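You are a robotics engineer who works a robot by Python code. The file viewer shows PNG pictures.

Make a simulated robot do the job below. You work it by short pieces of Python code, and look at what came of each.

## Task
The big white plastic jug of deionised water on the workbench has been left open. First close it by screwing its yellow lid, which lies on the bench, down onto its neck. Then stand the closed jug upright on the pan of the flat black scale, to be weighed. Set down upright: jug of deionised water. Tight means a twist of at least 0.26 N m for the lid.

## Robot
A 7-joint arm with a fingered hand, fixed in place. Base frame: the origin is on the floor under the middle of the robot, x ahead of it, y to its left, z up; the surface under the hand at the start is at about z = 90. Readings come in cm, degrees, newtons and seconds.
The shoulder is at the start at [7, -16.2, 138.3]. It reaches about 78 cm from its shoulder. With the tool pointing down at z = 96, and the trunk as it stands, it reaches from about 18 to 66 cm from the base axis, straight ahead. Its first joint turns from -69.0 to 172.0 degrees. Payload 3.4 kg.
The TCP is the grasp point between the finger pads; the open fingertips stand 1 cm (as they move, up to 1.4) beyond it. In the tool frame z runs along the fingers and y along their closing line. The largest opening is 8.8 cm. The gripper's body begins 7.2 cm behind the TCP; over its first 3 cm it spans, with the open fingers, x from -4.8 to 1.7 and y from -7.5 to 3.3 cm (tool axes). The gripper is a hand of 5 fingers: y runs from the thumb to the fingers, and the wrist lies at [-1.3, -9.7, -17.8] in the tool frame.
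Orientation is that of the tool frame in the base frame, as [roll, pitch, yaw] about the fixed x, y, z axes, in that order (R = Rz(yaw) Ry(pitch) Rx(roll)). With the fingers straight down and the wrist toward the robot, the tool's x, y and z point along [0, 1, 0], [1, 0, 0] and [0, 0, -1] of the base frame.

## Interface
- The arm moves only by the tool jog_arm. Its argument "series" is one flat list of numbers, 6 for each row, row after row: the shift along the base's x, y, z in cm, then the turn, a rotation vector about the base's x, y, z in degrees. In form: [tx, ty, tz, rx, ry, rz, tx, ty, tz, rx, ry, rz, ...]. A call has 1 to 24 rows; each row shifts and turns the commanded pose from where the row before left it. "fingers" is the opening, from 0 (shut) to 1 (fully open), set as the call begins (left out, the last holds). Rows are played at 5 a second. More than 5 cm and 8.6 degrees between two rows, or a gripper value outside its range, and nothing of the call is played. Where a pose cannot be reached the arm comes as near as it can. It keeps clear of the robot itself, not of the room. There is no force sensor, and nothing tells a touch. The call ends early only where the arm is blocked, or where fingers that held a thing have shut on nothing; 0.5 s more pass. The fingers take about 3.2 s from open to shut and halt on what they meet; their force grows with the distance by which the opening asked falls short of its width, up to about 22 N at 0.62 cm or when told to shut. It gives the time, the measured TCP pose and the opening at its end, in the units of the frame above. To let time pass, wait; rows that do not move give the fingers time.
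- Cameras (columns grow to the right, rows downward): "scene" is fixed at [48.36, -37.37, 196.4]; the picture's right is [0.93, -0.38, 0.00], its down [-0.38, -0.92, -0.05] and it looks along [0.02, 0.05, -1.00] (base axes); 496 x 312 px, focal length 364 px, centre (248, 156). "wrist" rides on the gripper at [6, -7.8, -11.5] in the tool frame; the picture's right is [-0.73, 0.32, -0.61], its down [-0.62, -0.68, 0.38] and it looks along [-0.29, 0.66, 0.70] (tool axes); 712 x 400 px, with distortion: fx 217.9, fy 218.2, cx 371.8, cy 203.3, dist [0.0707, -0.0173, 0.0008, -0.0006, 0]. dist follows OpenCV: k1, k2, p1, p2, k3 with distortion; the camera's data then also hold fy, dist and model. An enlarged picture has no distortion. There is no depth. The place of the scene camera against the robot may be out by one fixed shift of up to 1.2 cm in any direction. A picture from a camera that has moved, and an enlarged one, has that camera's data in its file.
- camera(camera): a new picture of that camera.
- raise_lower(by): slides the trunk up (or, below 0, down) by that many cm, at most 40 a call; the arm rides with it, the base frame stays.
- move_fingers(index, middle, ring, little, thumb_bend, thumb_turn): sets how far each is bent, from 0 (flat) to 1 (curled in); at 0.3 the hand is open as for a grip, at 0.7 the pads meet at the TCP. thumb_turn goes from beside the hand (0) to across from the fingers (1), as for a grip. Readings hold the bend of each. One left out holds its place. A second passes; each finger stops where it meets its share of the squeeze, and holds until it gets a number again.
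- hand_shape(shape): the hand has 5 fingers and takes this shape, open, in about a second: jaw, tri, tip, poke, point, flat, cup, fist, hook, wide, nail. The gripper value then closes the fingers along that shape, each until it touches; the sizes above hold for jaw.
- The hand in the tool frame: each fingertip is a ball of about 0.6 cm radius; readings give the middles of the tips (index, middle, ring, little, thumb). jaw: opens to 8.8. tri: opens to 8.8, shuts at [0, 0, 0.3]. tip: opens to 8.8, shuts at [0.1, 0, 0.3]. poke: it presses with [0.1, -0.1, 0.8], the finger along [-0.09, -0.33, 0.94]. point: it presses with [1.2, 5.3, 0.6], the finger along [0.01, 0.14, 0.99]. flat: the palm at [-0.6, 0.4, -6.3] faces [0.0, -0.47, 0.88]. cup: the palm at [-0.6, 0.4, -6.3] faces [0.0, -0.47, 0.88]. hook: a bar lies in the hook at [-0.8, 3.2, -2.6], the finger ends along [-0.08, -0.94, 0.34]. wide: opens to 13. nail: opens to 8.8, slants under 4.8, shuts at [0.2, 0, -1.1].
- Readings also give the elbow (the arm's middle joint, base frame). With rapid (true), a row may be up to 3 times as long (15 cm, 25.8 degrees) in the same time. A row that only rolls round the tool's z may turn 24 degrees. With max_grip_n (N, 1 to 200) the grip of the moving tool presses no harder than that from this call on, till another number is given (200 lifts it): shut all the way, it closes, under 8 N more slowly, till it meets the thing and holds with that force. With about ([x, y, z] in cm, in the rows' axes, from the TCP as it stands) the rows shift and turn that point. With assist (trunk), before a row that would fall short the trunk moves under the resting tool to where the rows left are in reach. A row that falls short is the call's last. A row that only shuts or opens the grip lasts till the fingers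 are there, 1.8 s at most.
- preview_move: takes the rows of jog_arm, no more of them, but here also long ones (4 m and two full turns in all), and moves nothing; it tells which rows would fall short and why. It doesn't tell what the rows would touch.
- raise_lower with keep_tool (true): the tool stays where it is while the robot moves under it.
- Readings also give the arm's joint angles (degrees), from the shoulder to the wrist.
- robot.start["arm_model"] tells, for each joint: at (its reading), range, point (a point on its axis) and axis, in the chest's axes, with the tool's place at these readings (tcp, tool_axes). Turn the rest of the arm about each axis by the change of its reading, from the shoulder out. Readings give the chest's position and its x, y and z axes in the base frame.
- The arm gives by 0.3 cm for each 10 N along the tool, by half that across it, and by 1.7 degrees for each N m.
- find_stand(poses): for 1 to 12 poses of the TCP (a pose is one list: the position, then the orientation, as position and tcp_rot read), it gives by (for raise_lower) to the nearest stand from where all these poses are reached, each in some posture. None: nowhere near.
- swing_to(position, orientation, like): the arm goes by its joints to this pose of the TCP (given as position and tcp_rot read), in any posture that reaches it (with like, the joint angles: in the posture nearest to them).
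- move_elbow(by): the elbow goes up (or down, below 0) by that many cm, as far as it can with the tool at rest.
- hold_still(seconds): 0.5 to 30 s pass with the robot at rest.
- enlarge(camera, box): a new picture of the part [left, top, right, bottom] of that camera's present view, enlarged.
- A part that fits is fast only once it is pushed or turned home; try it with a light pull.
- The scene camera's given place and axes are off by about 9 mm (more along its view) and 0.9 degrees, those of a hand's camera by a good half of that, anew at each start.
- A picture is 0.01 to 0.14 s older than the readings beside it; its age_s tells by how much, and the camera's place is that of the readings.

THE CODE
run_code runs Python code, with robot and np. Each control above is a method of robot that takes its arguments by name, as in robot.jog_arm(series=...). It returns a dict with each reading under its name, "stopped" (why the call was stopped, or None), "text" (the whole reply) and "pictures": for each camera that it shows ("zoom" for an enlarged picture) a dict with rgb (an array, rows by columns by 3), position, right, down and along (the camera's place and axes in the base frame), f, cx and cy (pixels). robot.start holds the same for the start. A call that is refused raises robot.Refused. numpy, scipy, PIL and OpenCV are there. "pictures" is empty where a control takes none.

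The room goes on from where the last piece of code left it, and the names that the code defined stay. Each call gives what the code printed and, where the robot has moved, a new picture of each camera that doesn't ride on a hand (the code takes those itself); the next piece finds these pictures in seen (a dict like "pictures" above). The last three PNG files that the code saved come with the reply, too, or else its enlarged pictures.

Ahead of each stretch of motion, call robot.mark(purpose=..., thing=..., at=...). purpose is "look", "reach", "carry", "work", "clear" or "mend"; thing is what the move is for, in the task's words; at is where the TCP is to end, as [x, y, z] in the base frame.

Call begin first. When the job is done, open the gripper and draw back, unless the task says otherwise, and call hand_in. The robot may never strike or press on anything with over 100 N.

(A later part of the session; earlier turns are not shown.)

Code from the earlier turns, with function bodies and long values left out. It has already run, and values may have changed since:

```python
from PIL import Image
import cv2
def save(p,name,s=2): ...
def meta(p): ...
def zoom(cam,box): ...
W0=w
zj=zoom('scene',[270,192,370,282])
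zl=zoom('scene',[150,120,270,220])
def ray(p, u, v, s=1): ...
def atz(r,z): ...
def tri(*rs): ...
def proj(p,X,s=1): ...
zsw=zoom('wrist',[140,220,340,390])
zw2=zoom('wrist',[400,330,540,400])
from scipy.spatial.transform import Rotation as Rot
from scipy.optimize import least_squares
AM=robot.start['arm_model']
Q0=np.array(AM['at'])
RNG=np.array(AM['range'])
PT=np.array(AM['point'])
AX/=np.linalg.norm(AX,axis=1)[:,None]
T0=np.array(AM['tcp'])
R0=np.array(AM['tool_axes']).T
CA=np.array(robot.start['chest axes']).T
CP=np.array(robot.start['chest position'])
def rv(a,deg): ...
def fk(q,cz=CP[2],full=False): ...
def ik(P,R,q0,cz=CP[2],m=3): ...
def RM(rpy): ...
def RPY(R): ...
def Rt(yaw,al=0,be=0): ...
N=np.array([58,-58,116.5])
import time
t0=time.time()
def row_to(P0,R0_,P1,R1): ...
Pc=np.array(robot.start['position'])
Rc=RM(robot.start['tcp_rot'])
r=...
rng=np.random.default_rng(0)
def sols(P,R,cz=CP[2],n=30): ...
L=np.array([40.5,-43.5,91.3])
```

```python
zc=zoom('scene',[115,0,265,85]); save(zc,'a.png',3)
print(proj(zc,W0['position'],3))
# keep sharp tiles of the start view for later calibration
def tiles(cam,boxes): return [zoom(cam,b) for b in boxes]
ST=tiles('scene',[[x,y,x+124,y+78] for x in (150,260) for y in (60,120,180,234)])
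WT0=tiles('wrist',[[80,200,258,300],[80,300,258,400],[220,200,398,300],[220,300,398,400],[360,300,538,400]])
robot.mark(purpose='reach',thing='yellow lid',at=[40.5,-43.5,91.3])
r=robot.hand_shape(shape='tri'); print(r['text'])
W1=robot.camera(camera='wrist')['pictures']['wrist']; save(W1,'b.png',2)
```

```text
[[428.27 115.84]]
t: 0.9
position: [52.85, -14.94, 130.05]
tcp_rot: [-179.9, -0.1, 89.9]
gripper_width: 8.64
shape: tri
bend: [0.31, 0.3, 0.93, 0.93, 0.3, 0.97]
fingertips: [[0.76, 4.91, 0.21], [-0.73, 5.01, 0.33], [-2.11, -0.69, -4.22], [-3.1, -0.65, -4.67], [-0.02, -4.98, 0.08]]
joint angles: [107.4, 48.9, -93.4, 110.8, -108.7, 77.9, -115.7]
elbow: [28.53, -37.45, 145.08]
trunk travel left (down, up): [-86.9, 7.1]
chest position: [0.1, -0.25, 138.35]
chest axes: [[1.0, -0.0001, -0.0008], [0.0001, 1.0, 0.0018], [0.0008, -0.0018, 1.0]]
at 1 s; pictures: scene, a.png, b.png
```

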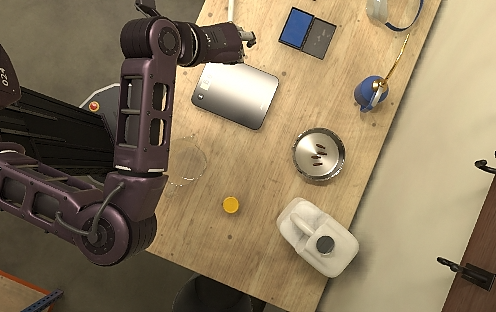

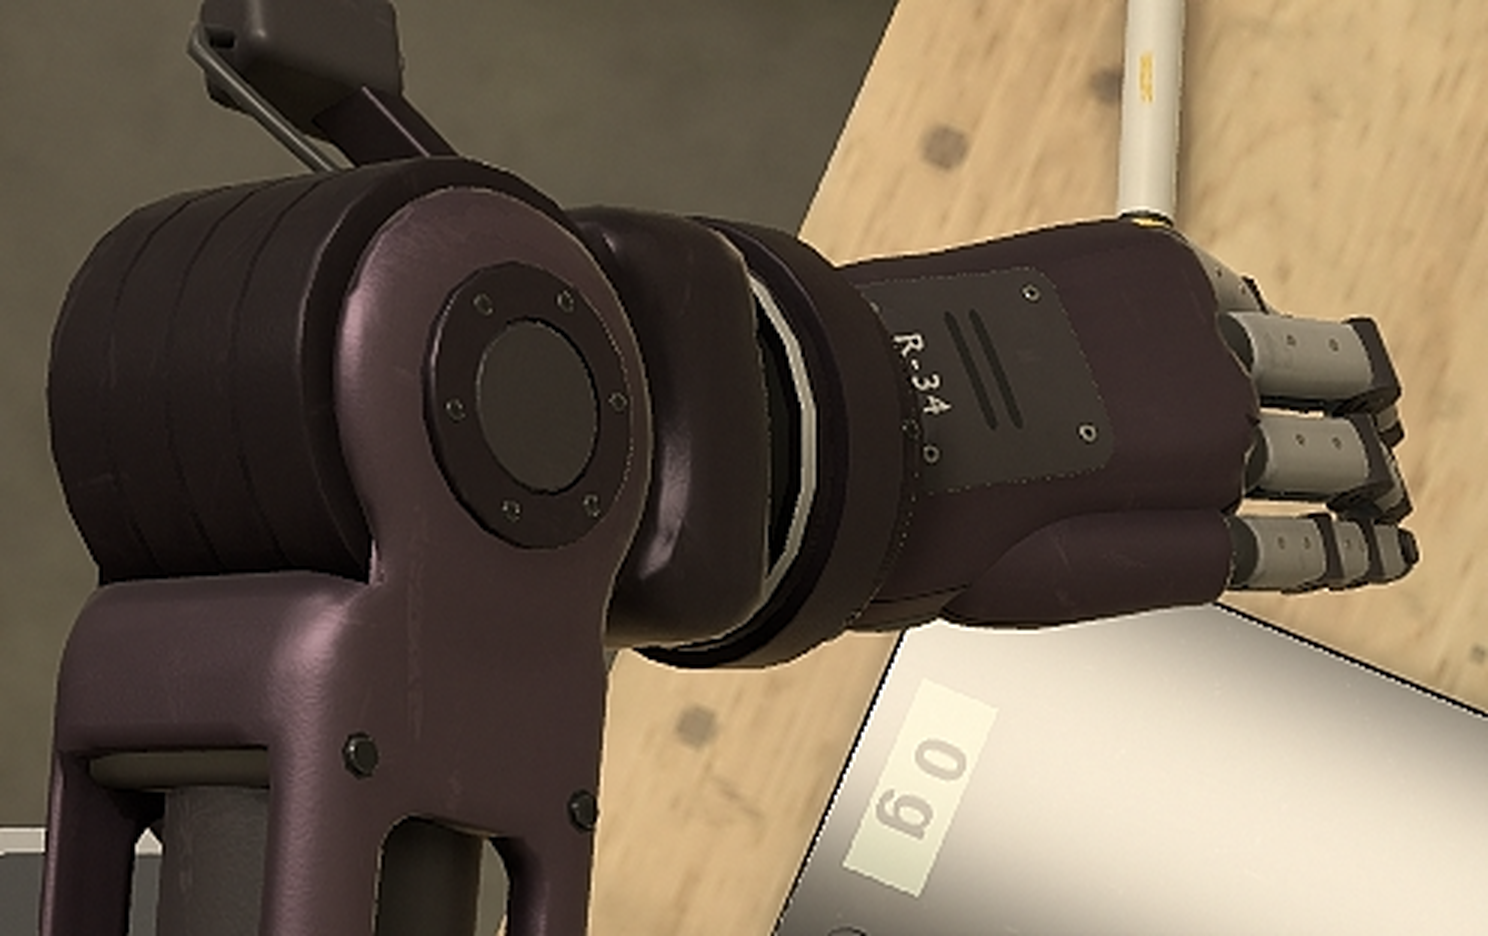

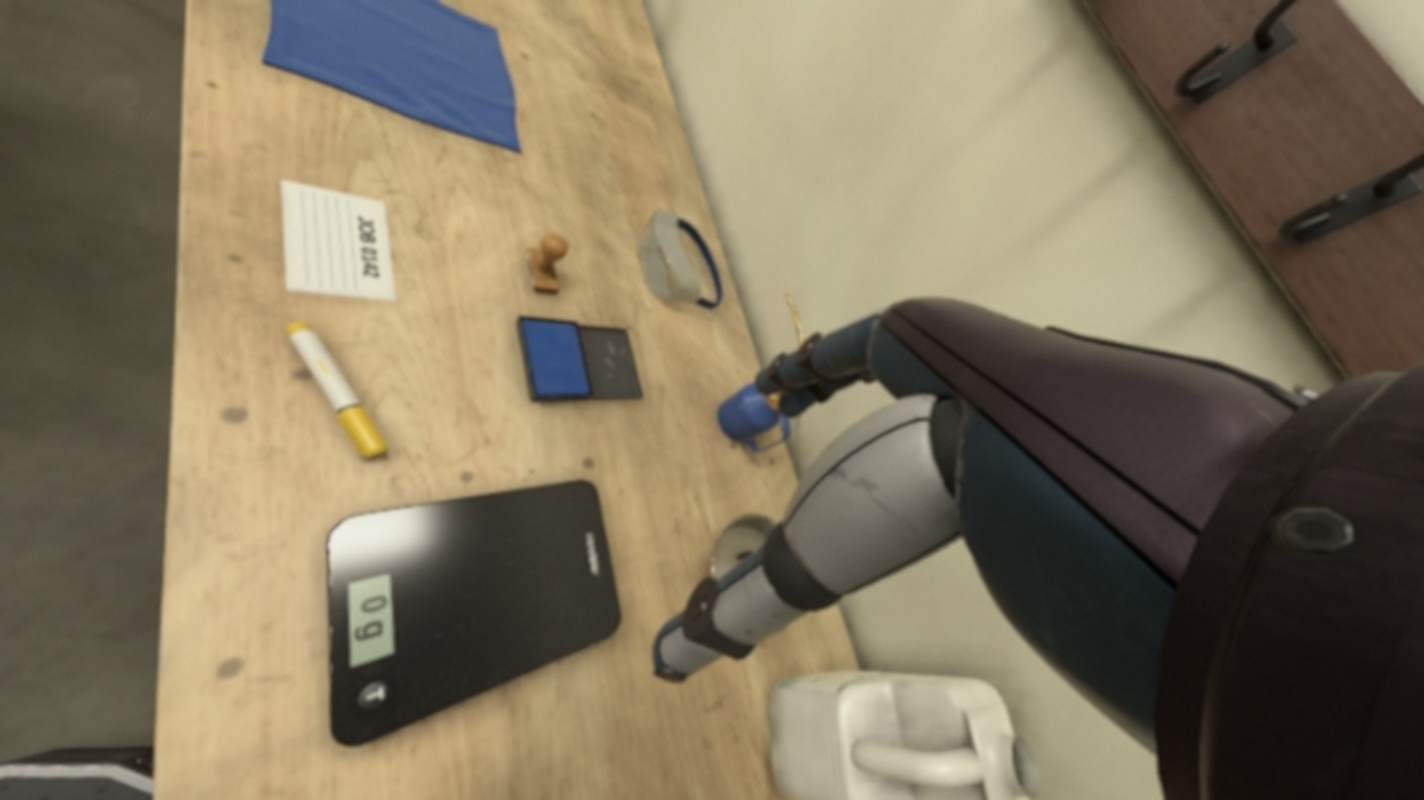

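```python
CAMP=np.array([6,-7.8,-11.5]); CAMA=np.array([-0.29,0.66,0.70])
HS=[([0.76,4.9,.2],.7),([-.73,5,.3],.7),([0,-5,0],.7),([0,-4.5,-3],1.1),([0,-3.5,-7],1.5),([1,5,-3],1),([-1,5.2,-3],1),([-2.5,2.5,-2],1),([-4,2,-3],1),([-3.5,2,-6],1.6),([0.5,2,-6],1.6),
    ([-1.3,-1,-8],3.6),([-1.3,-5,-11.5],4),([-1.3,-9.7,-17.8],5),(CAMP-2.5*CAMA,2.4)]
JA=np.radians(117); JU=np.array([np.cos(JA),np.sin(JA),0]); JV=np.array([-JU[1],JU[0],0]); JC=np.array([58,-58,0.])
def dcyl(x,c,r,top):
    a=np.hypot(*(x[:2]-c))-r; b=x[2]-top
    return np.hypot(max(a,0),max(b,0))+min(max(a,b),0)
def djug(x):
    d=x-JC; a=np.array([abs(d@JU)-9,abs(d@JV)-5.8,x[2]-114.5])
    return min(np.linalg.norm(np.maximum(a,0))+min(a.max(),0),dcyl(x,JC[:2],2.1,116.4))
def clear(q,cz=CP[2]):
    P,R,pts=fk(q,cz,True)
    sp=[(P+R@np.array(c),r) for c,r in HS]+[(pts[3]+(pts[5]-pts[3])*t,5) for t in (0,.25,.5,.75)]
    g=min(min(dcyl(x,np.array([33.9,-28.1]),6.3,106),dcyl(x,np.array([28.5,-34.3]),2.2,105),dcyl(x,np.array([38,-23.8]),1.5,106))-r for x,r in sp)
    j=min(djug(x)-r for x,r in sp); t=min(x[2]-90-r for x,r in sp)
    return np.array([g,j,t])
qs=np.array(r['joint angles'])
for yaw in (70,80,90):
  for h in (6,8,10):
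    for al,be in [(28,-2)]:
        R=Rt(yaw,al,be)
        q,e=ik(L+[0,0,h],R,np.array([70,72,-132,70,-145,-25,-90.]),m=5)
        q2,e2=ik(L,R,q,m=5)
        cl=np.min([clear(qs+(q-qs)*t) for t in np.linspace(0,1,30)],0)
        print(yaw,h,q.round(0),round(e,2),'path',cl,'| grasp',q2.round(0),round(e2,2),clear(q2))
```

```text
70 6 [  62.   81. -118.   83. -114.  -14. -120.] 0.0 path [4.22 5.68 6.15] | grasp [  51.   70. -118.   69. -108.  -23. -121.] 0.0 [1.98 5.68 0.15]
70 8 [  66.   84. -119.   87. -120.  -10. -115.] 0.0 path [4.64 5.68 8.15] | grasp [  50.   71. -116.   69. -109.  -23. -120.] 0.0 [1.98 5.68 0.15]
70 10 [  73.   87. -122.   90. -134.   -7. -102.] 0.0 path [ 5.56  5.47 10.15] | grasp [  49.   71. -114.   69. -110.  -22. -120.] 0.0 [1.98 5.68 0.15]
80 6 [  69.   78. -128.   76. -141.  -23.  -97.] 0.0 path [6.17 4.6  6.15] | grasp [  53.   67. -122.   61. -129.  -31. -104.] 0.0 [3.38 5.93 0.15]
80 8 [  76.   81. -131.   79. -148.  -20.  -90.] 0.0 path [6.99 4.28 8.15] | grasp [  53.   68. -121.   61. -130.  -31. -103.] 0.0 [3.38 5.93 0.15]
80 10 [  86.   84. -137.   83. -159.  -18.  -81.] 0.0 path [ 7.34  3.8  10.15] | grasp [  53.   68. -121.   61. -130.  -31. -103.] 0.0 [3.38 5.93 0.15]
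90 6 [  72.   74. -133.   67. -150.  -34.  -91.] 0.0 path [6.74 3.87 6.15] | grasp [  54.   63. -127.   51. -139.  -42.  -97.] 0.0 [5.01 5.6  0.15]
90 8 [  79.   77. -136.   72. -157.  -32.  -86.] 0.0 path [7.93 3.66 8.15] | grasp [  54.   63. -126.   51. -140.  -41.  -96.] 0.0 [5.01 5.6  0.15]
90 10 [  87.   79. -142.   75. -159.  -31.  -84.] 0.38 path [ 8.12  3.4  10.03] | grasp [  55.   63. -129.   51. -138.  -42.  -97.] 0.0 [5.01 5.6  0.15]
at 1 s; pictures: none, as the robot has not moved
```

```python
CR=np.array([[-0.7273,0.3224,-0.6059],[-0.6226,-0.6814,0.3848],[-0.2888,0.657,0.6964]])
def wcam(P,R):
    d=dict(W0); d['position']=P+R@CAMP; d['right'],d['down'],d['along']=[R@a for a in CR]; return d
RL=Rt(85,28,-2)
qpl,e=ik(L+[0,0,7],RL,np.array([70,72,-132,70,-145,-25,-90.]),m=5); print(qpl,e)
for t in np.linspace(0,1,11):
    q=qs+(qpl-qs)*t; P,R=fk(q)
    print(round(t,1),P,RPY(R).round(0),q[5].round(),clear(q),proj(wcam(P,R),[L,N,[34,-28,105],[55,-51,104]]).round(0).tolist())
```

```text
[  74.46   77.52 -132.52   73.64 -149.75  -26.91  -90.4 ] 6.959463285848515e-05
0.0 [ 52.67 -14.63 130.09] [-180.   -0.   90.] 78.0 [26.14 33.49 39.08] [[336.0, 444.0], [514.0, 383.0], [258.0, 532.0], [429.0, 374.0]]
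0.1 [ 55.55 -16.51 126.96] [178.  -6.  86.] 67.0 [23.92 29.49 36.05] [[363.0, 487.0], [562.0, 393.0], [275.0, 618.0], [460.0, 392.0]]
0.2 [ 57.8  -19.03 123.65] [176. -11.  84.] 57.0 [21.75 25.25 32.61] [[389.0, 531.0], [611.0, 397.0], [302.0, 617.0], [489.0, 405.0]]
0.3 [ 59.24 -22.06 120.18] [174. -15.  81.] 46.0 [19.64 20.85 28.99] [[411.0, 575.0], [660.0, 392.0], [494.0, -683.0], [516.0, 413.0]]
0.4 [ 59.73 -25.41 116.63] [172. -18.  80.] 36.0 [17.33 16.4  25.29] [[425.0, 610.0], [704.0, 372.0], [5196.0, -31893.0], [537.0, 412.0]]
0.5 [ 59.18 -28.88 113.04] [171. -20.  80.] 25.0 [14.81 11.71 21.6 ] [[429.0, 630.0], [741.0, 336.0], [1531462.0, -7283536.0], [550.0, 396.0]]
0.6 [ 57.55 -32.32 109.52] [170. -22.  80.] 15.0 [12.39  7.89 18.03] [[420.0, 629.0], [765.0, 278.0], [-70250794.0, 206241801.0], [551.0, 362.0]]
0.7 [ 54.83 -35.58 106.16] [170. -23.  81.] 5.0 [10.34  5.64 14.68] [[399.0, 592.0], [773.0, 200.0], [-1362337.0, 2278226.0], [540.0, 307.0]]
0.8 [ 51.05 -38.56 103.06] [171. -25.  83.] -6.0 [ 8.54  4.49 11.69] [[373.0, 500.0], [764.0, 108.0], [-906753362.0, 774586843.0], [522.0, 241.0]]
0.9 [ 46.24 -41.21 100.39] [174. -26.  84.] -16.0 [7.36 4.04 9.22] [[357.0, 383.0], [742.0, 15.0], [52877.0, -15740.0], [505.0, 173.0]]
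1.0 [ 40.5 -43.5  98.3] [178. -28.  85.] -27.0 [7.81 6.02 7.15] [[355.0, 285.0], [714.0, -68.0], [24.0, 167.0], [496.0, 108.0]]
at 1 s; pictures: none, as the robot has not moved
```

```python
def ikp(P,q0,cz=CP[2]):
    f=lambda q: np.r_[fk(q,cz)[0]-P,(q-q0)*0.01]
    return least_squares(f,q0).x
for Pm,t in [([48,-33,114],.55),([47,-35,112],.6),([46,-36,111],.65),([45,-38,109],.7)]:
    qm=ikp(np.array(Pm),qs+(qpl-qs)*t); P,R=fk(qm)
    path=[qs+(qm-qs)*u for u in np.linspace(0,1,10)]+[qm+(qpl-qm)*u for u in np.linspace(0,1,10)]
    print(qm.round(0),P,RPY(R).round(0),np.min([clear(q) for q in path],0),proj(wcam(P,R),[L,N,[55,-51,104]]).round(0).tolist(), 'elbow',fk(qm,full=True)[2][3])
    print('    ',[fk(q)[0].round(0).tolist() for q in path[::3]])
```

```text
[  91.   88. -114.  111. -128.   18. -102.] [ 48.01 -33.   114.  ] [173. -33.  74.] [5.05 4.93 7.15] [[438.0, 429.0], [616.0, 166.0], [497.0, 256.0]] elbow [ 10.9  -46.94 137.24]
     [[53.0, -15.0, 130.0], [54.0, -21.0, 124.0], [53.0, -27.0, 119.0], [48.0, -33.0, 114.0], [48.0, -36.0, 110.0], [46.0, -39.0, 105.0], [42.0, -43.0, 100.0]]
[  88.   89. -117.  107. -131.   11. -100.] [ 47.01 -35.   112.  ] [172. -34.  74.] [4.56 5.16 7.15] [[428.0, 419.0], [604.0, 139.0], [488.0, 239.0]] elbow [ 10.06 -47.02 136.98]
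     [[53.0, -15.0, 130.0], [55.0, -21.0, 124.0], [53.0, -29.0, 117.0], [47.0, -35.0, 112.0], [47.0, -37.0, 109.0], [45.0, -40.0, 104.0], [42.0, -43.0, 100.0]]
[  86.   90. -118.  105. -134.    3.  -99.] [ 46.01 -36.   111.  ] [170. -36.  76.] [4.02 5.48 7.15] [[426.0, 416.0], [599.0, 123.0], [485.0, 230.0]] elbow [  9.32 -47.08 136.84]
     [[53.0, -15.0, 130.0], [55.0, -22.0, 123.0], [53.0, -29.0, 116.0], [46.0, -36.0, 111.0], [46.0, -38.0, 108.0], [44.0, -40.0, 103.0], [42.0, -43.0, 99.0]]
[  84.   90. -121.  101. -137.   -3.  -97.] [ 45.01 -38.   109.  ] [170. -36.  77.] [4.06 5.6  7.15] [[408.0, 398.0], [587.0, 99.0], [472.0, 213.0]] elbow [  9.28 -47.08 136.66]
     [[53.0, -15.0, 130.0], [56.0, -22.0, 122.0], [54.0, -31.0, 115.0], [45.0, -38.0, 109.0], [45.0, -39.0, 106.0], [43.0, -41.0, 103.0], [41.0, -43.0, 99.0]]
at 1 s; pictures: none, as the robot has not moved
```

```python
for Pm,t in [([45,-40,111],.6),([45,-41,110],.65),([46,-41,109],.65),([44,-41,110],.6),([44,-42,112],.55)]:
    qm=ikp(np.array(Pm),qs+(qpl-qs)*t); P,R=fk(qm)
    path=[qs+(qm-qs)*u for u in np.linspace(0,1,10)]+[qm+(qpl-qm)*u for u in np.linspace(0,1,10)]
    print(qm.round(0),P,RPY(R).round(0),np.min([clear(q) for q in path],0),clear(qm),proj(wcam(P,R),[L,N,[55,-51,104]]).round(0).tolist())
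    print('    ',[fk(q)[0].round(0).tolist() for q in path[::3]])
```

```text
[  87.   94. -116.  105. -131.   12. -100.] [ 45.01 -40.   110.99] [173. -32.  67.] [6.08 4.7  7.15] [ 6.36  6.47 19.81] [[380.0, 381.0], [525.0, 110.0], [433.0, 211.0]]
     [[53.0, -15.0, 130.0], [55.0, -23.0, 123.0], [52.0, -32.0, 116.0], [45.0, -40.0, 111.0], [45.0, -41.0, 108.0], [44.0, -43.0, 104.0], [42.0, -43.0, 100.0]]
[  86.   93. -118.  101. -134.    5.  -99.] [ 45.01 -41.   110.  ] [171. -33.  69.] [6.35 4.76 7.15] [ 6.47  5.65 18.64] [[373.0, 390.0], [524.0, 105.0], [431.0, 211.0]]
     [[53.0, -15.0, 130.0], [56.0, -23.0, 123.0], [53.0, -33.0, 116.0], [45.0, -41.0, 110.0], [45.0, -42.0, 107.0], [44.0, -43.0, 103.0], [41.0, -43.0, 99.0]]
[  86.   90. -119.   99. -134.    6.  -99.] [ 46.01 -41.   109.  ] [172. -31.  70.] [6.63 4.29 7.15] [ 6.63  5.03 17.7 ] [[369.0, 396.0], [542.0, 102.0], [435.0, 211.0]]
     [[53.0, -15.0, 130.0], [56.0, -23.0, 123.0], [54.0, -32.0, 115.0], [46.0, -41.0, 109.0], [46.0, -42.0, 106.0], [44.0, -43.0, 103.0], [42.0, -43.0, 99.0]]
[  86.   94. -117.  105. -131.   12. -100.] [ 44.01 -41.   109.99] [175. -31.  64.] [6.02 4.71 7.15] [ 6.05  6.   18.92] [[370.0, 363.0], [515.0, 92.0], [423.0, 197.0]]
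     [[53.0, -15.0, 130.0], [55.0, -23.0, 123.0], [52.0, -33.0, 116.0], [44.0, -41.0, 110.0], [44.0, -42.0, 107.0], [44.0, -43.0, 103.0], [41.0, -43.0, 99.0]]
[  88.   96. -114.  107. -128.   20. -102.] [ 44.01 -42.   111.99] [176. -29.  60.] [7.46 3.62 7.15] [ 7.86  5.06 20.98] [[357.0, 362.0], [485.0, 106.0], [404.0, 203.0]]
     [[53.0, -15.0, 130.0], [54.0, -24.0, 124.0], [51.0, -33.0, 117.0], [44.0, -42.0, 112.0], [45.0, -43.0, 109.0], [44.0, -44.0, 104.0], [42.0, -44.0, 100.0]]
at 1 s; pictures: none, as the robot has not moved
```

```python
qm=ikp(np.array([44,-41,110.5]),qs+(qpl-qs)*.6); P,R=fk(qm)
fl=lambda a:[float(x) for x in a]
robot.mark(purpose='reach',thing='yellow lid',at=[40.5,-43.5,91.3])
r=robot.swing_to(position=fl(P),orientation=fl(RPY(R)),like=fl(qm)); print(r['text'])
r2=r
W2=robot.camera(camera='wrist')['pictures']['wrist']; save(W2,'a.png',2); print(meta(W2))
```

```text
t: 3.6
position: [44.05, -41.1, 110.33]
tcp_rot: [174.1, -31.7, 64.9]
gripper_width: 8.64
shape: tri
bend: [0.31, 0.3, 0.95, 0.96, 0.3, 0.97]
fingertips: [[0.76, 4.91, 0.21], [-0.73, 5.01, 0.33], [-2.17, -0.6, -4.69], [-3.06, -0.73, -5.16], [-0.02, -4.98, 0.08]]
joint angles: [81.0, 94.8, -111.4, 106.1, -135.3, 11.9, -96.0]
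elbow: [6.9, -47.14, 137.23]
trunk travel left (down, up): [-86.9, 7.1]
chest position: [0.02, -0.3, 138.35]
chest axes: [[1.0, 0.0, 0.0001], [0.0, 1.0, 0.0026], [-0.0001, -0.0026, 1.0]]
{'position': array([ 35.82, -37.52, 122.65]), 'right': array([-0.17, -0.97,  0.16]), 'down': array([-0.7 ,  0.  , -0.71]), 'along': array([ 0.69, -0.23, -0.68]), 'f': 217.9, 'cx': 371.8, 'cy': 203.3, 'fy': 218.2, 'dist': array([ 0.07, -0.02,  0.  , -0.  ,  0.  ]), 'model': 'radial', 'age_s': 0.113}
at 4 s; pictures: scene, a.png
```

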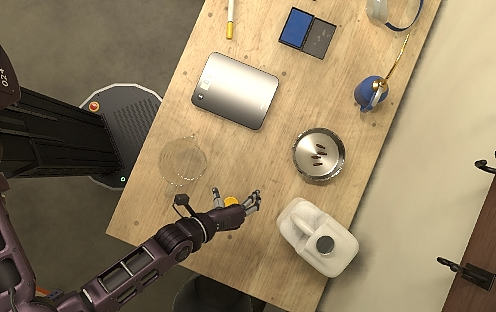

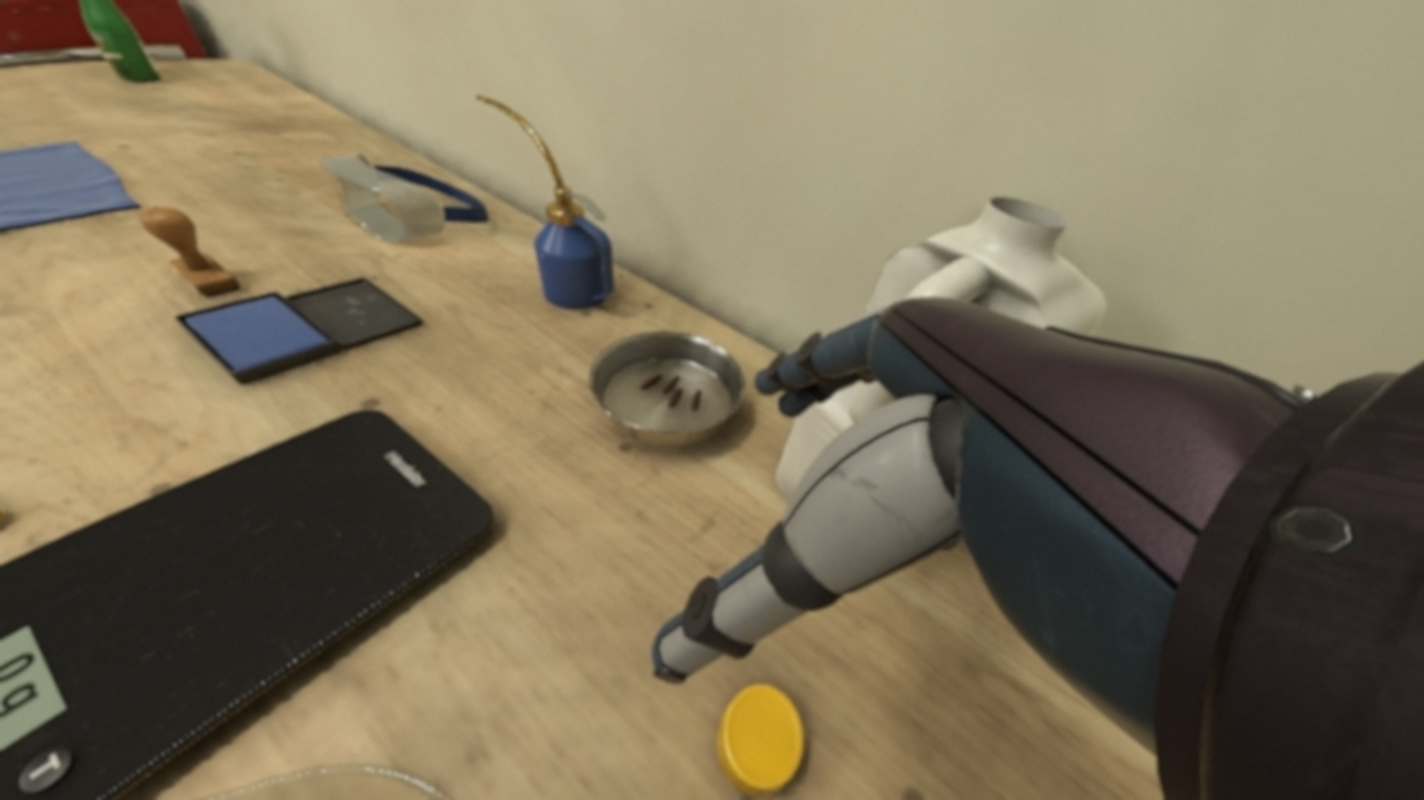

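```python
zn2=zoom('wrist',[455,80,575,147]); save(zn2,'a.png',2)
zl2=zoom('wrist',[320,332,440,400]); save(zl2,'b.png',2)
zh2=zoom('scene',[190,175,274,228]); save(zh2,'c.png',3)
WT2=tiles('wrist',[[0,100,178,200],[140,100,318,200],[0,200,178,300],[150,190,328,290],[270,150,448,250],[0,300,178,400],[160,290,338,390],[400,290,578,390]])
ST2=tiles('scene',[[x,y,x+124,y+78] for x,y in [(170,0),(270,0),(170,60),(120,120)]])
ZF=zoom('wrist',[300,140,480,360])
print(meta(zn2),meta(zl2),meta(zh2))
```

```text
{'position': array([ 35.82, -37.52, 122.65]), 'right': array([-0.17, -0.97,  0.16]), 'down': array([-0.7 ,  0.  , -0.71]), 'along': array([ 0.69, -0.23, -0.68]), 'f': 1310.7, 'cx': -472.5, 'cy': 721.8, 'age_s': 0.113} {'position': array([ 35.82, -37.52, 122.65]), 'right': array([-0.17, -0.97,  0.16]), 'down': array([-0.7 ,  0.  , -0.71]), 'along': array([ 0.69, -0.23, -0.68]), 'f': 1327.0, 'cx': 307.2, 'cy': -754.3, 'age_s': 0.113} {'position': array([ 48.36, -37.37, 196.4 ]), 'right': array([ 0.93, -0.38,  0.  ]), 'down': array([-0.38, -0.92, -0.05]), 'along': array([ 0.02,  0.05, -1.  ]), 'f': 2145.6, 'cx': 342.2, 'cy': -111.8, 'age_s': 0.109}
at 4 s; pictures: a.png, b.png, c.png
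```

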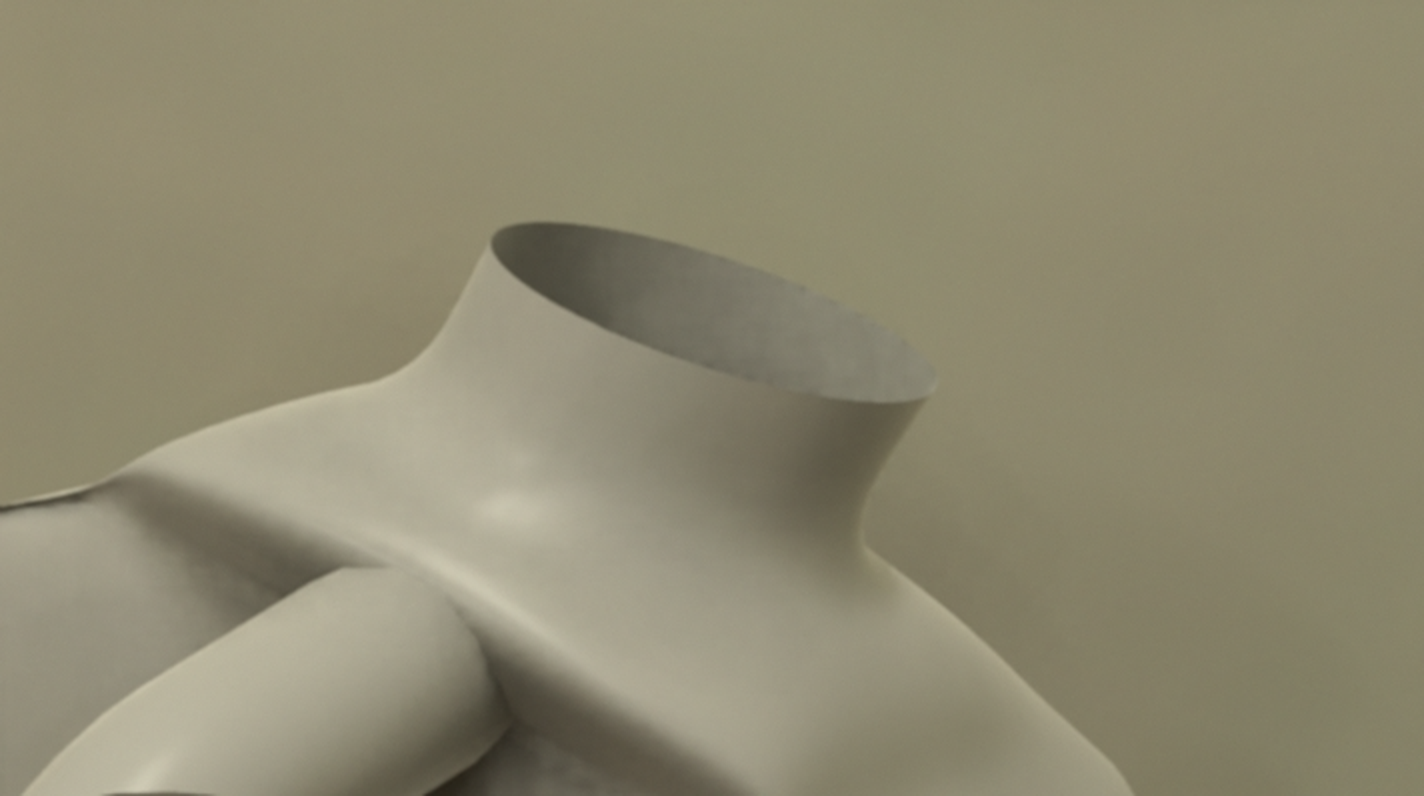

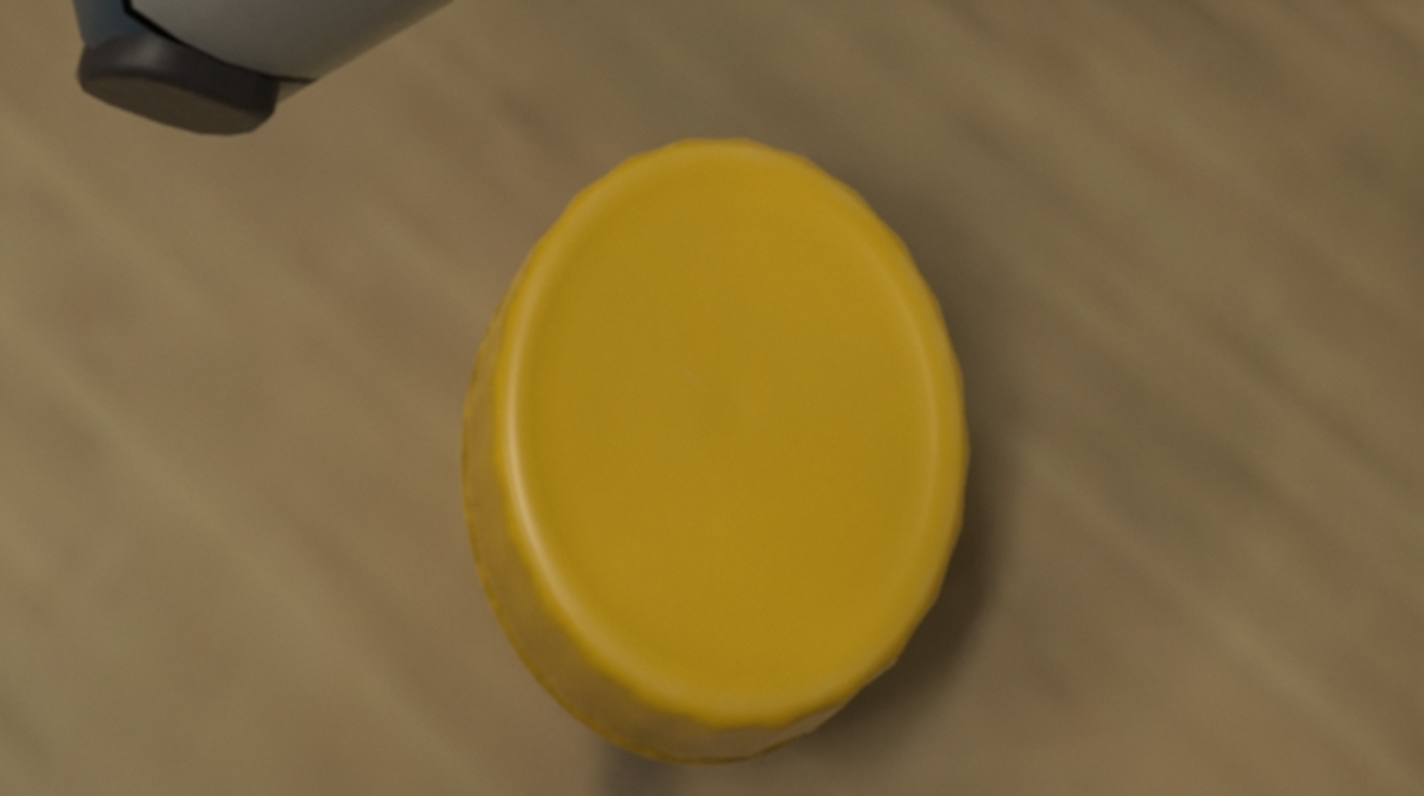

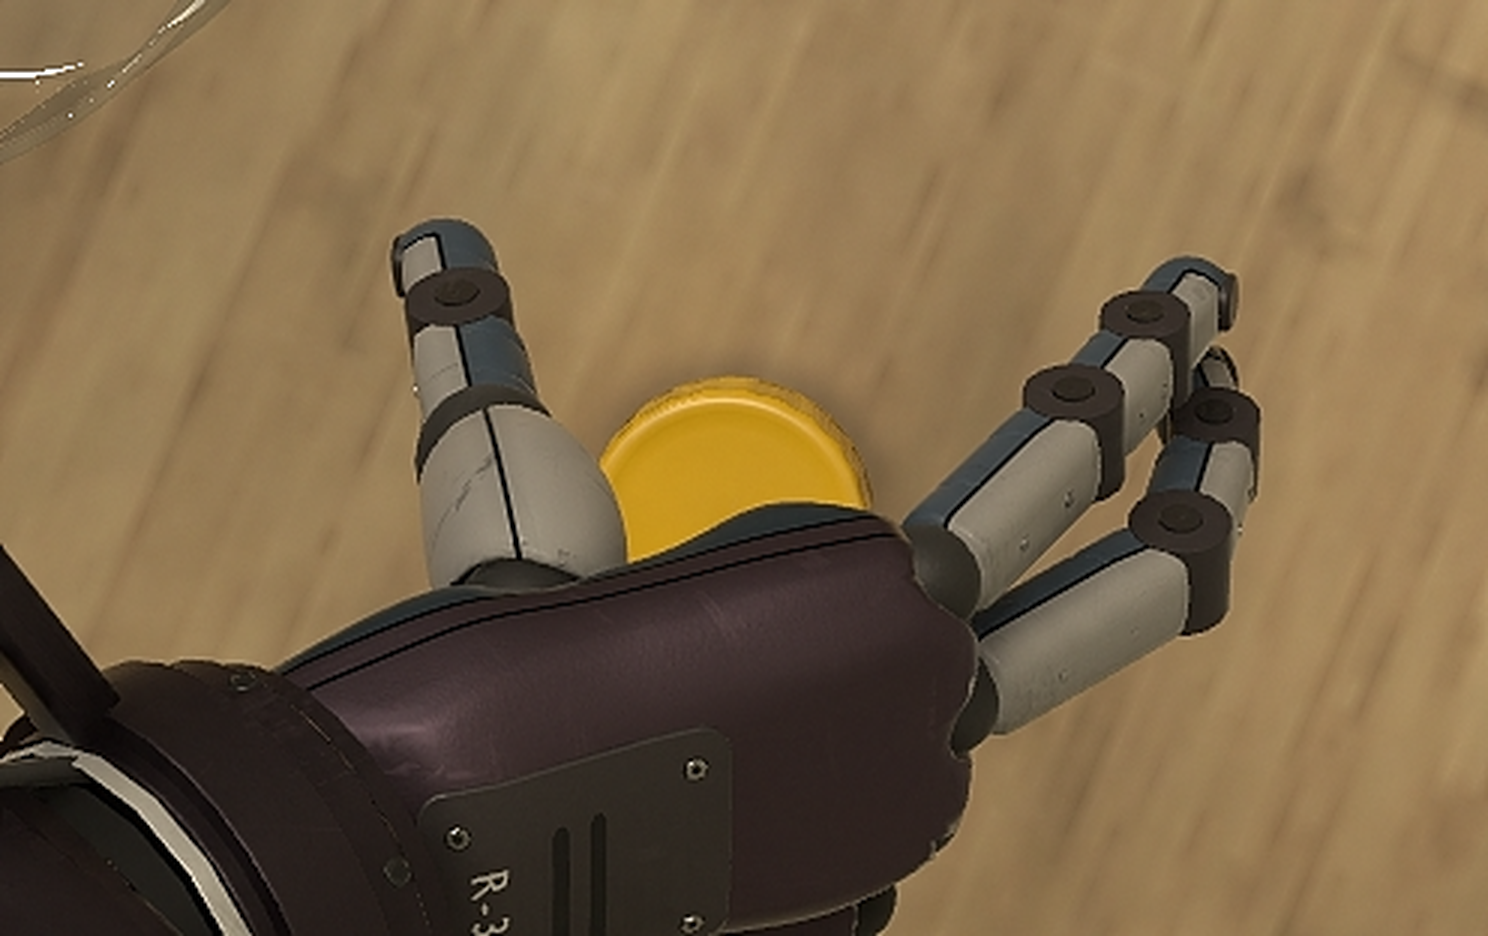

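```python
def cam_adj(p,dp,dR):
    d=dict(p); d['position']=np.array(p['position'])+dp
    for k in('right','down','along'): d[k]=dR@np.array(p[k])
    return d
def pj(p,X):   # edge-based pixel coordinates, undistorted pictures
    X=np.atleast_2d(np.array(X,float))-p['position']; z=X@p['along']
    return np.stack([X@p['right']/z*p['f']+p['cx'],X@p['down']/z*p['f']+p['cy']],1),z
def ry(p,u,v):
    d=p['along']+(u-p['cx'])/p['f']*p['right']+(v-p['cy'])/p['f']*p['down']; return np.array(p['position']),d/np.linalg.norm(d)
RES=0.06; GX=np.arange(20,95,RES); GY=np.arange(15,-78,-RES)
def mosaic(ts,z=90):
    XX,YY=np.meshgrid(GX,GY); X=np.stack([XX.ravel(),YY.ravel(),np.full(XX.size,z)],1)
    out=np.zeros(XX.shape+(3,),np.uint8); hp=np.zeros(XX.shape,np.float32); best=np.zeros(XX.shape)
    for t in ts:
        uv,d=pj(t,X); h,w=t['rgb'].shape[:2]
        u=(uv[:,0]-.5).reshape(XX.shape).astype(np.float32); v=(uv[:,1]-.5).reshape(XX.shape).astype(np.float32)
        m=np.minimum(np.minimum(u,w-1-u),np.minimum(v,h-1-v))*(d.reshape(XX.shape)>0)
        im=cv2.remap(t['rgb'],u,v,cv2.INTER_CUBIC,borderMode=cv2.BORDER_REPLICATE)
        g=np.log(im.astype(np.float32).mean(2)+10); g=cv2.GaussianBlur(g,(0,0),2.0)-cv2.GaussianBlur(g,(0,0),10)
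        k=m>best; out[k]=im[k]; hp[k]=g[k]; best[k]=m[k]
    return out,hp,best>3
STN={'S':ST+ST2,'W0':WT0+[zsw],'W2':WT2+[zl2]}
POSE={'W0':(np.array(robot.start['position']),RM(robot.start['tcp_rot'])),'W2':(np.array(r2['position']),RM(r2['tcp_rot']))}
MO={k:mosaic(v) for k,v in STN.items()}
Image.fromarray(np.hstack([MO[k][0] for k in MO])).resize((1875,775)).save('a.png')
```

```text
at 4 s; pictures: a.png
```

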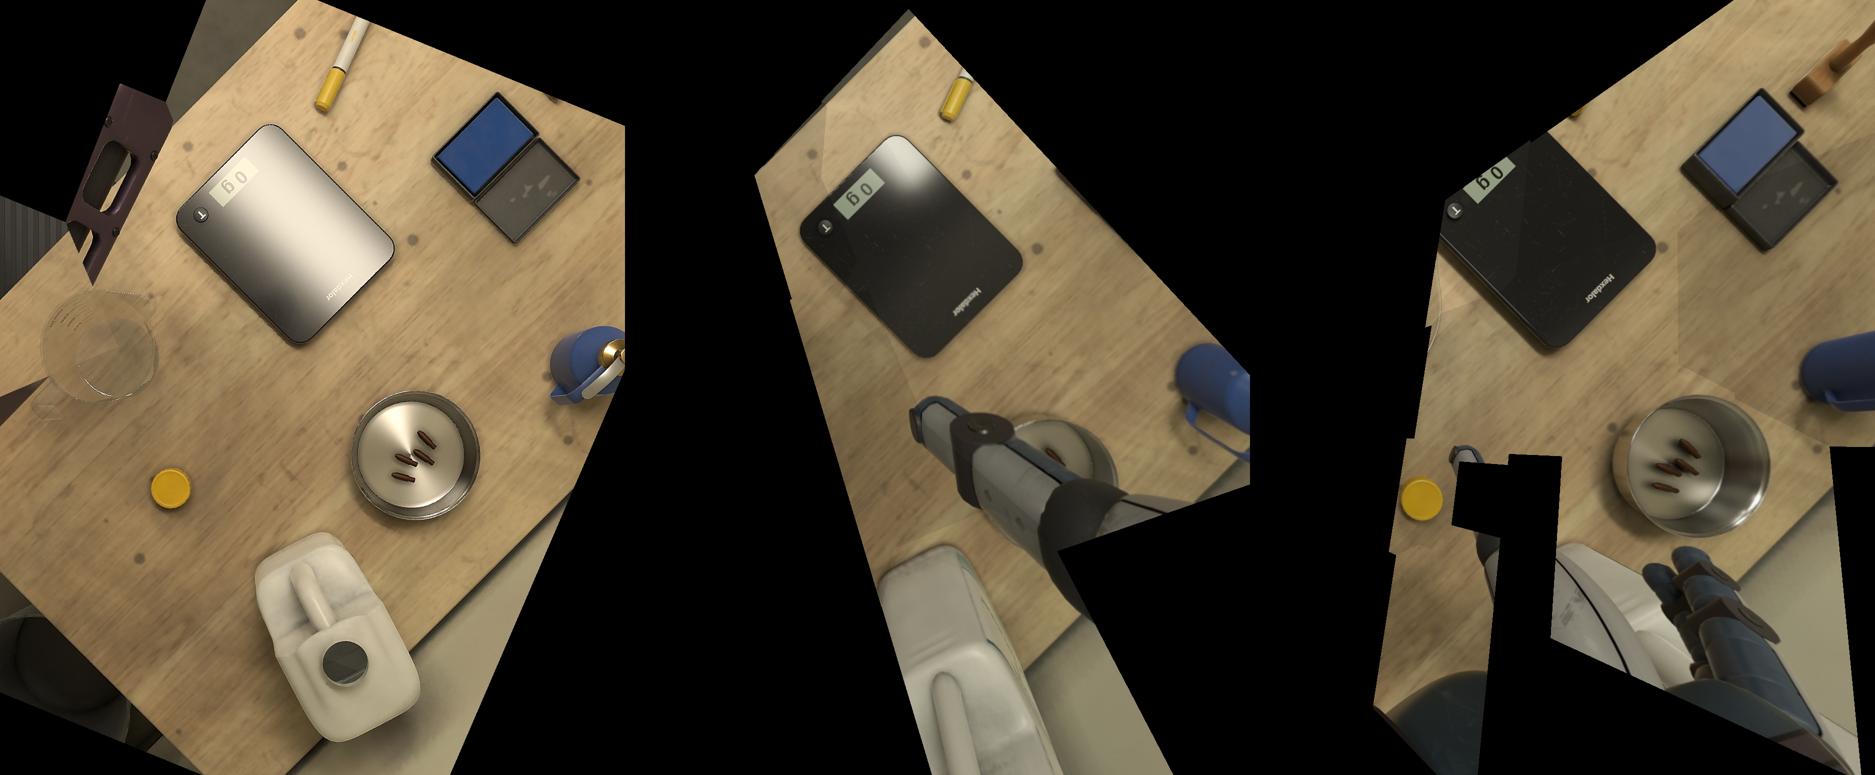

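```python
def woodmask(m):
    hsv=cv2.cvtColor(cv2.GaussianBlur(m[0],(0,0),1.5),cv2.COLOR_RGB2HSV).astype(int)
    k=(hsv[...,0]>=12)&(hsv[...,0]<=23)&(hsv[...,1]>65)&(hsv[...,1]<135)&(hsv[...,2]>85)&m[2]
    return cv2.erode(k.astype(np.uint8),np.ones((25,25),np.uint8))>0
def match(A,B,hw=28,sr=35,step=30):
    ma,mb=woodmask(A),woodmask(B); out=[]
    for i in range(hw+sr,len(GY)-hw-sr,step):
        for j in range(hw+sr,len(GX)-hw-sr,step):
            if not mb[i-hw:i+hw,j-hw:j+hw].all(): continue
            c=cv2.matchTemplate(A[1][i-hw-sr:i+hw+sr,j-hw-sr:j+hw+sr],B[1][i-hw:i+hw,j-hw:j+hw],cv2.TM_CCOEFF_NORMED)
            a,b=np.unravel_index(c.argmax(),c.shape)
            if c[a,b]<0.75 or min(a,b)==0 or max(a,b)==2*sr: continue
            da=(c[a-1,b]-c[a+1,b])/(2*(c[a-1,b]-2*c[a,b]+c[a+1,b])); db=(c[a,b-1]-c[a,b+1])/(2*(c[a,b-1]-2*c[a,b]+c[a,b+1]))
            out.append([GX[j]+(b+db-sr)*RES,GY[i]-(a+da-sr)*RES,GX[j],GY[i],c[a,b]])
    return np.array(out)
MT={k:match(MO['S'],MO[k]) for k in('W0','W2')}
for k in MT: print(k,len(MT[k]),np.median(MT[k][:,:2]-MT[k][:,2:4],0))
# free points: name -> list of (station, picture, u, v, scale)
FP={'neck':[('S',zj,802.5,552.5,3),('W0',zw2,1137,573,2),('W2',zn2,714,312,2)]}
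# points known in the tool frame seen by the scene camera: (pose key, tool point, picture,u,v,scale)
TP=[('W2',[-0.02,-4.98,0.08],zh2,447,265,3),('W2',[0.76,4.91,0.21],zh2,1187,298,3)]
# tool points seen by the wrist camera
WP=[]
def unpack(x):
    keys=list(POSE); d={'S':(x[0:3],Rot.from_rotvec(np.radians(x[3:6])).as_matrix())}
    for i,k in enumerate(keys):
        P,R=POSE[k]; e=x[13+6*i:19+6*i]
        d[k]=(R@x[6:9]+e[:3],Rot.from_rotvec(np.radians(R@x[9:12]+e[3:])).as_matrix())
    return d
def resid(x,show=False):
    A=unpack(x); z0=x[12]; rs=[x[0:3]/1.0,x[3:6]/0.6,x[6:9]/0.35,x[9:12]/0.35,[(z0-90)/0.5]]
    for i,k in enumerate(POSE): e=x[13+6*i:19+6*i]; rs+=[e[:3]/0.04,e[3:]/0.08]
    def tp(k,xy):
        o=np.array(STN[k][0]['position']); d=(np.c_[xy,np.full(len(xy),90.)]-o)@A[k][1].T; o=o+A[k][0]
        return o[:2]+d[:,:2]*((z0-o[2])/d[:,2])[:,None]
    for k,m in MT.items():
        e=(tp('S',m[:,:2])-tp(k,m[:,2:4]))/0.05
        if show: print(k,'median err',np.median(np.linalg.norm(e,axis=1))*0.05)
        n=np.linalg.norm(e,axis=1,keepdims=True)+1e-9
        rs.append((e/n*np.sqrt(np.log1p(n**2))).ravel())
    for name,obs in FP.items():
        rr=[ry(cam_adj(p,*A[k]),u/s,v/s) for k,p,u,v,s in obs]; X,er=tri(*rr)
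        rs+= [np.cross(X-o,d)/0.03 for o,d in rr]
        if show: print(name,X,np.round(er,3))
    for k,t,p,u,v,s in TP:
        X=POSE[k][0]+POSE[k][1]@np.array(t); o,d=ry(cam_adj(p,*A['S']),u/s,v/s); rs.append(np.cross(X-o,d)/0.1)
        if show: print('tool pt',np.cross(X-o,d))
    for k,t,p,u,v,s in WP:
        X=POSE[k][0]+POSE[k][1]@np.array(t); o,d=ry(cam_adj(p,*A[k]),u/s,v/s); rs.append(np.cross(X-o,d)/0.1)
        if show: print('wrist tool pt',np.cross(X-o,d))
    return np.concatenate([np.ravel(a) for a in rs])
def solve():
    global XB,ADJ
    x0=np.zeros(13+6*len(POSE)); x0[12]=90
    s=least_squares(resid,x0); XB=s.x; ADJ=unpack(XB); resid(XB,True)
    sd=np.sqrt(np.diag(np.linalg.inv(s.jac.T@s.jac)))
    print('x',XB[:13]); print('sd',sd[:13]); print('pose',XB[13:].reshape(-1,6))
solve()
print('lid',tri(ry(cam_adj(zl,*ADJ['S']),940/3,798/3),ry(cam_adj(zl2,*ADJ['W2']),730/2,415/2)))
im=Image.fromarray(ZF['rgb']).resize((ZF['rgb'].shape[1]*2,ZF['rgb'].shape[0]*2),Image.LANCZOS); a=np.array(im)
for t in r2['fingertips']:
    X=POSE['W2'][0]+POSE['W2'][1]@np.array(t)
    for pp,col in((ZF,(255,0,0)),(cam_adj(ZF,*ADJ['W2']),(0,255,0))):
        uv,d=pj(pp,X); cv2.circle(a,tuple(int(c*2) for c in uv[0]),int(0.6/d[0]*ZF['f']*2),col,1)
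Image.fromarray(a).save('a.png')
```

```text
W0 178 [0.07 1.09]
W2 209 [0.1  0.95]
W0 median err 0.014490727052000461
W2 median err 0.02097035893208528
neck [ 58.24 -59.01 115.51] [0.01 0.01 0.01]
tool pt [ 0.08  0.01 -0.01]
tool pt [-0.02 -0.01  0.  ]
x [ 0.47 -0.2   0.1  -0.47  0.38 -0.02 -0.26 -0.01  0.17  0.01  0.07 -0.18 90.02]
sd [0.14 0.16 0.32 0.09 0.08 0.11 0.09 0.07 0.16 0.07 0.07 0.11 0.13]
pose [[-0.02 -0.    0.    0.02  0.08  0.  ]
 [ 0.02 -0.01 -0.   -0.05 -0.06 -0.04]]
lid (array([ 40.34, -44.59,  91.96]), [0.02106438186897836, 0.021064381868995105])
at 4 s; pictures: a.png
```

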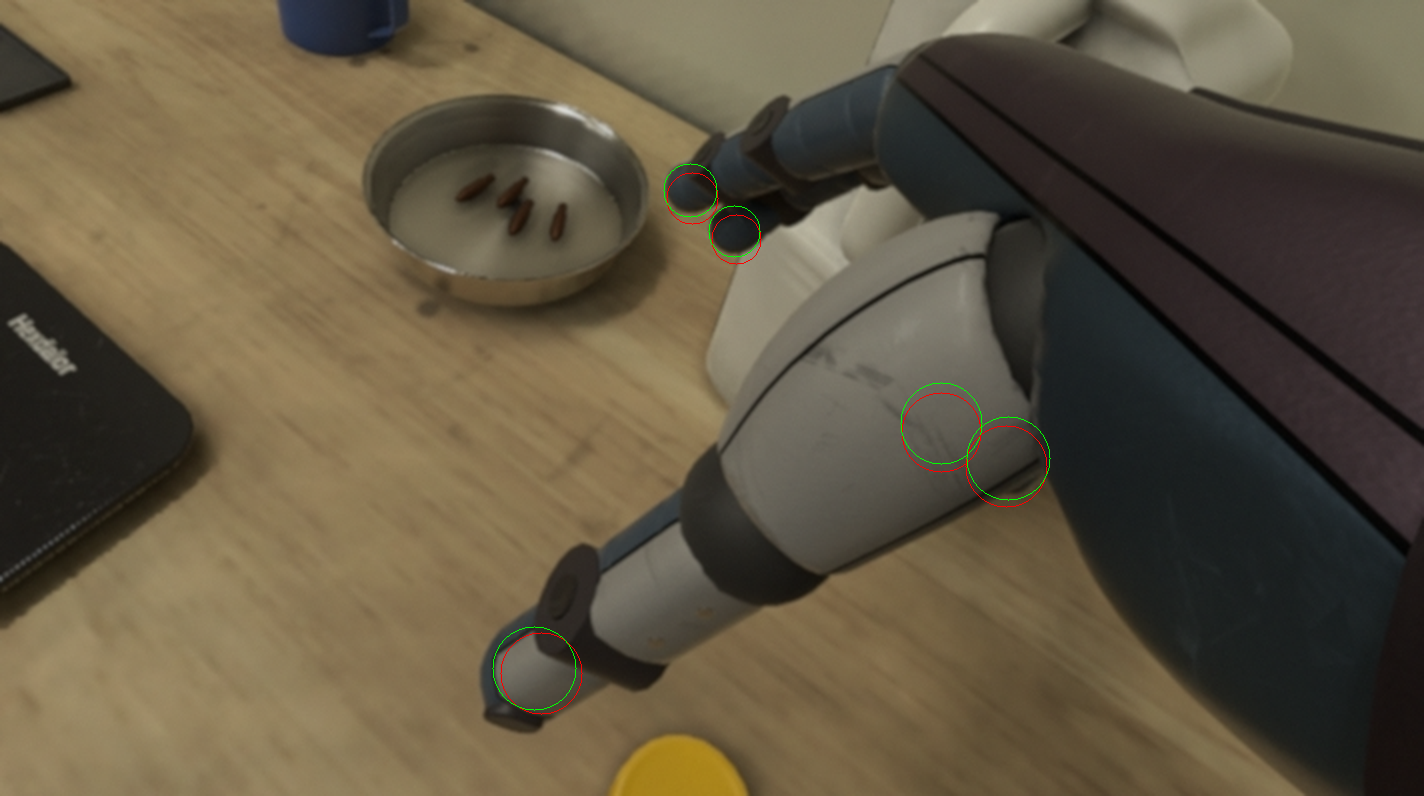

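```python
zg=zoom('scene',[140,125,240,200]); save(zg,'a.png',3)
zgw=zoom('wrist',[80,340,260,400]); save(zgw,'b.png',2)
SA=lambda p: cam_adj(p,*ADJ['S'])
print('glass base',atz(ry(SA(zl),560/3,405/3),90.4))
for h in (102,104,106): print('rim',atz(ry(SA(zl),470/3,390/3),h),'handle',atz(ry(SA(zl),355/3,735/3),h),'spout',atz(ry(SA(zl),570/3,150/3),h))
print('lid d',np.linalg.norm(atz(ry(SA(zl),864/3,797/3),91.8)-atz(ry(SA(zl),1016/3,797/3),91.8)))
print('neck d',np.linalg.norm(atz(ry(SA(zj),701/3,552/3),115.5)-atz(ry(SA(zj),904/3,552/3),115.5)))
```

```text
glass base [ 33.85 -28.97  90.4 ]
rim [ 33.33 -28.57 102.  ] handle [ 26.85 -36.21 102.  ] spout [ 38.39 -23.43 102.  ]
rim [ 33.66 -28.76 104.  ] handle [ 27.32 -36.24 104.  ] spout [ 38.61 -23.73 104.  ]
rim [ 33.99 -28.95 106.  ] handle [ 27.78 -36.27 106.  ] spout [ 38.83 -24.03 106.  ]
lid d 4.644098167263941
neck d 4.292447444437664
at 4 s; pictures: a.png, b.png
```

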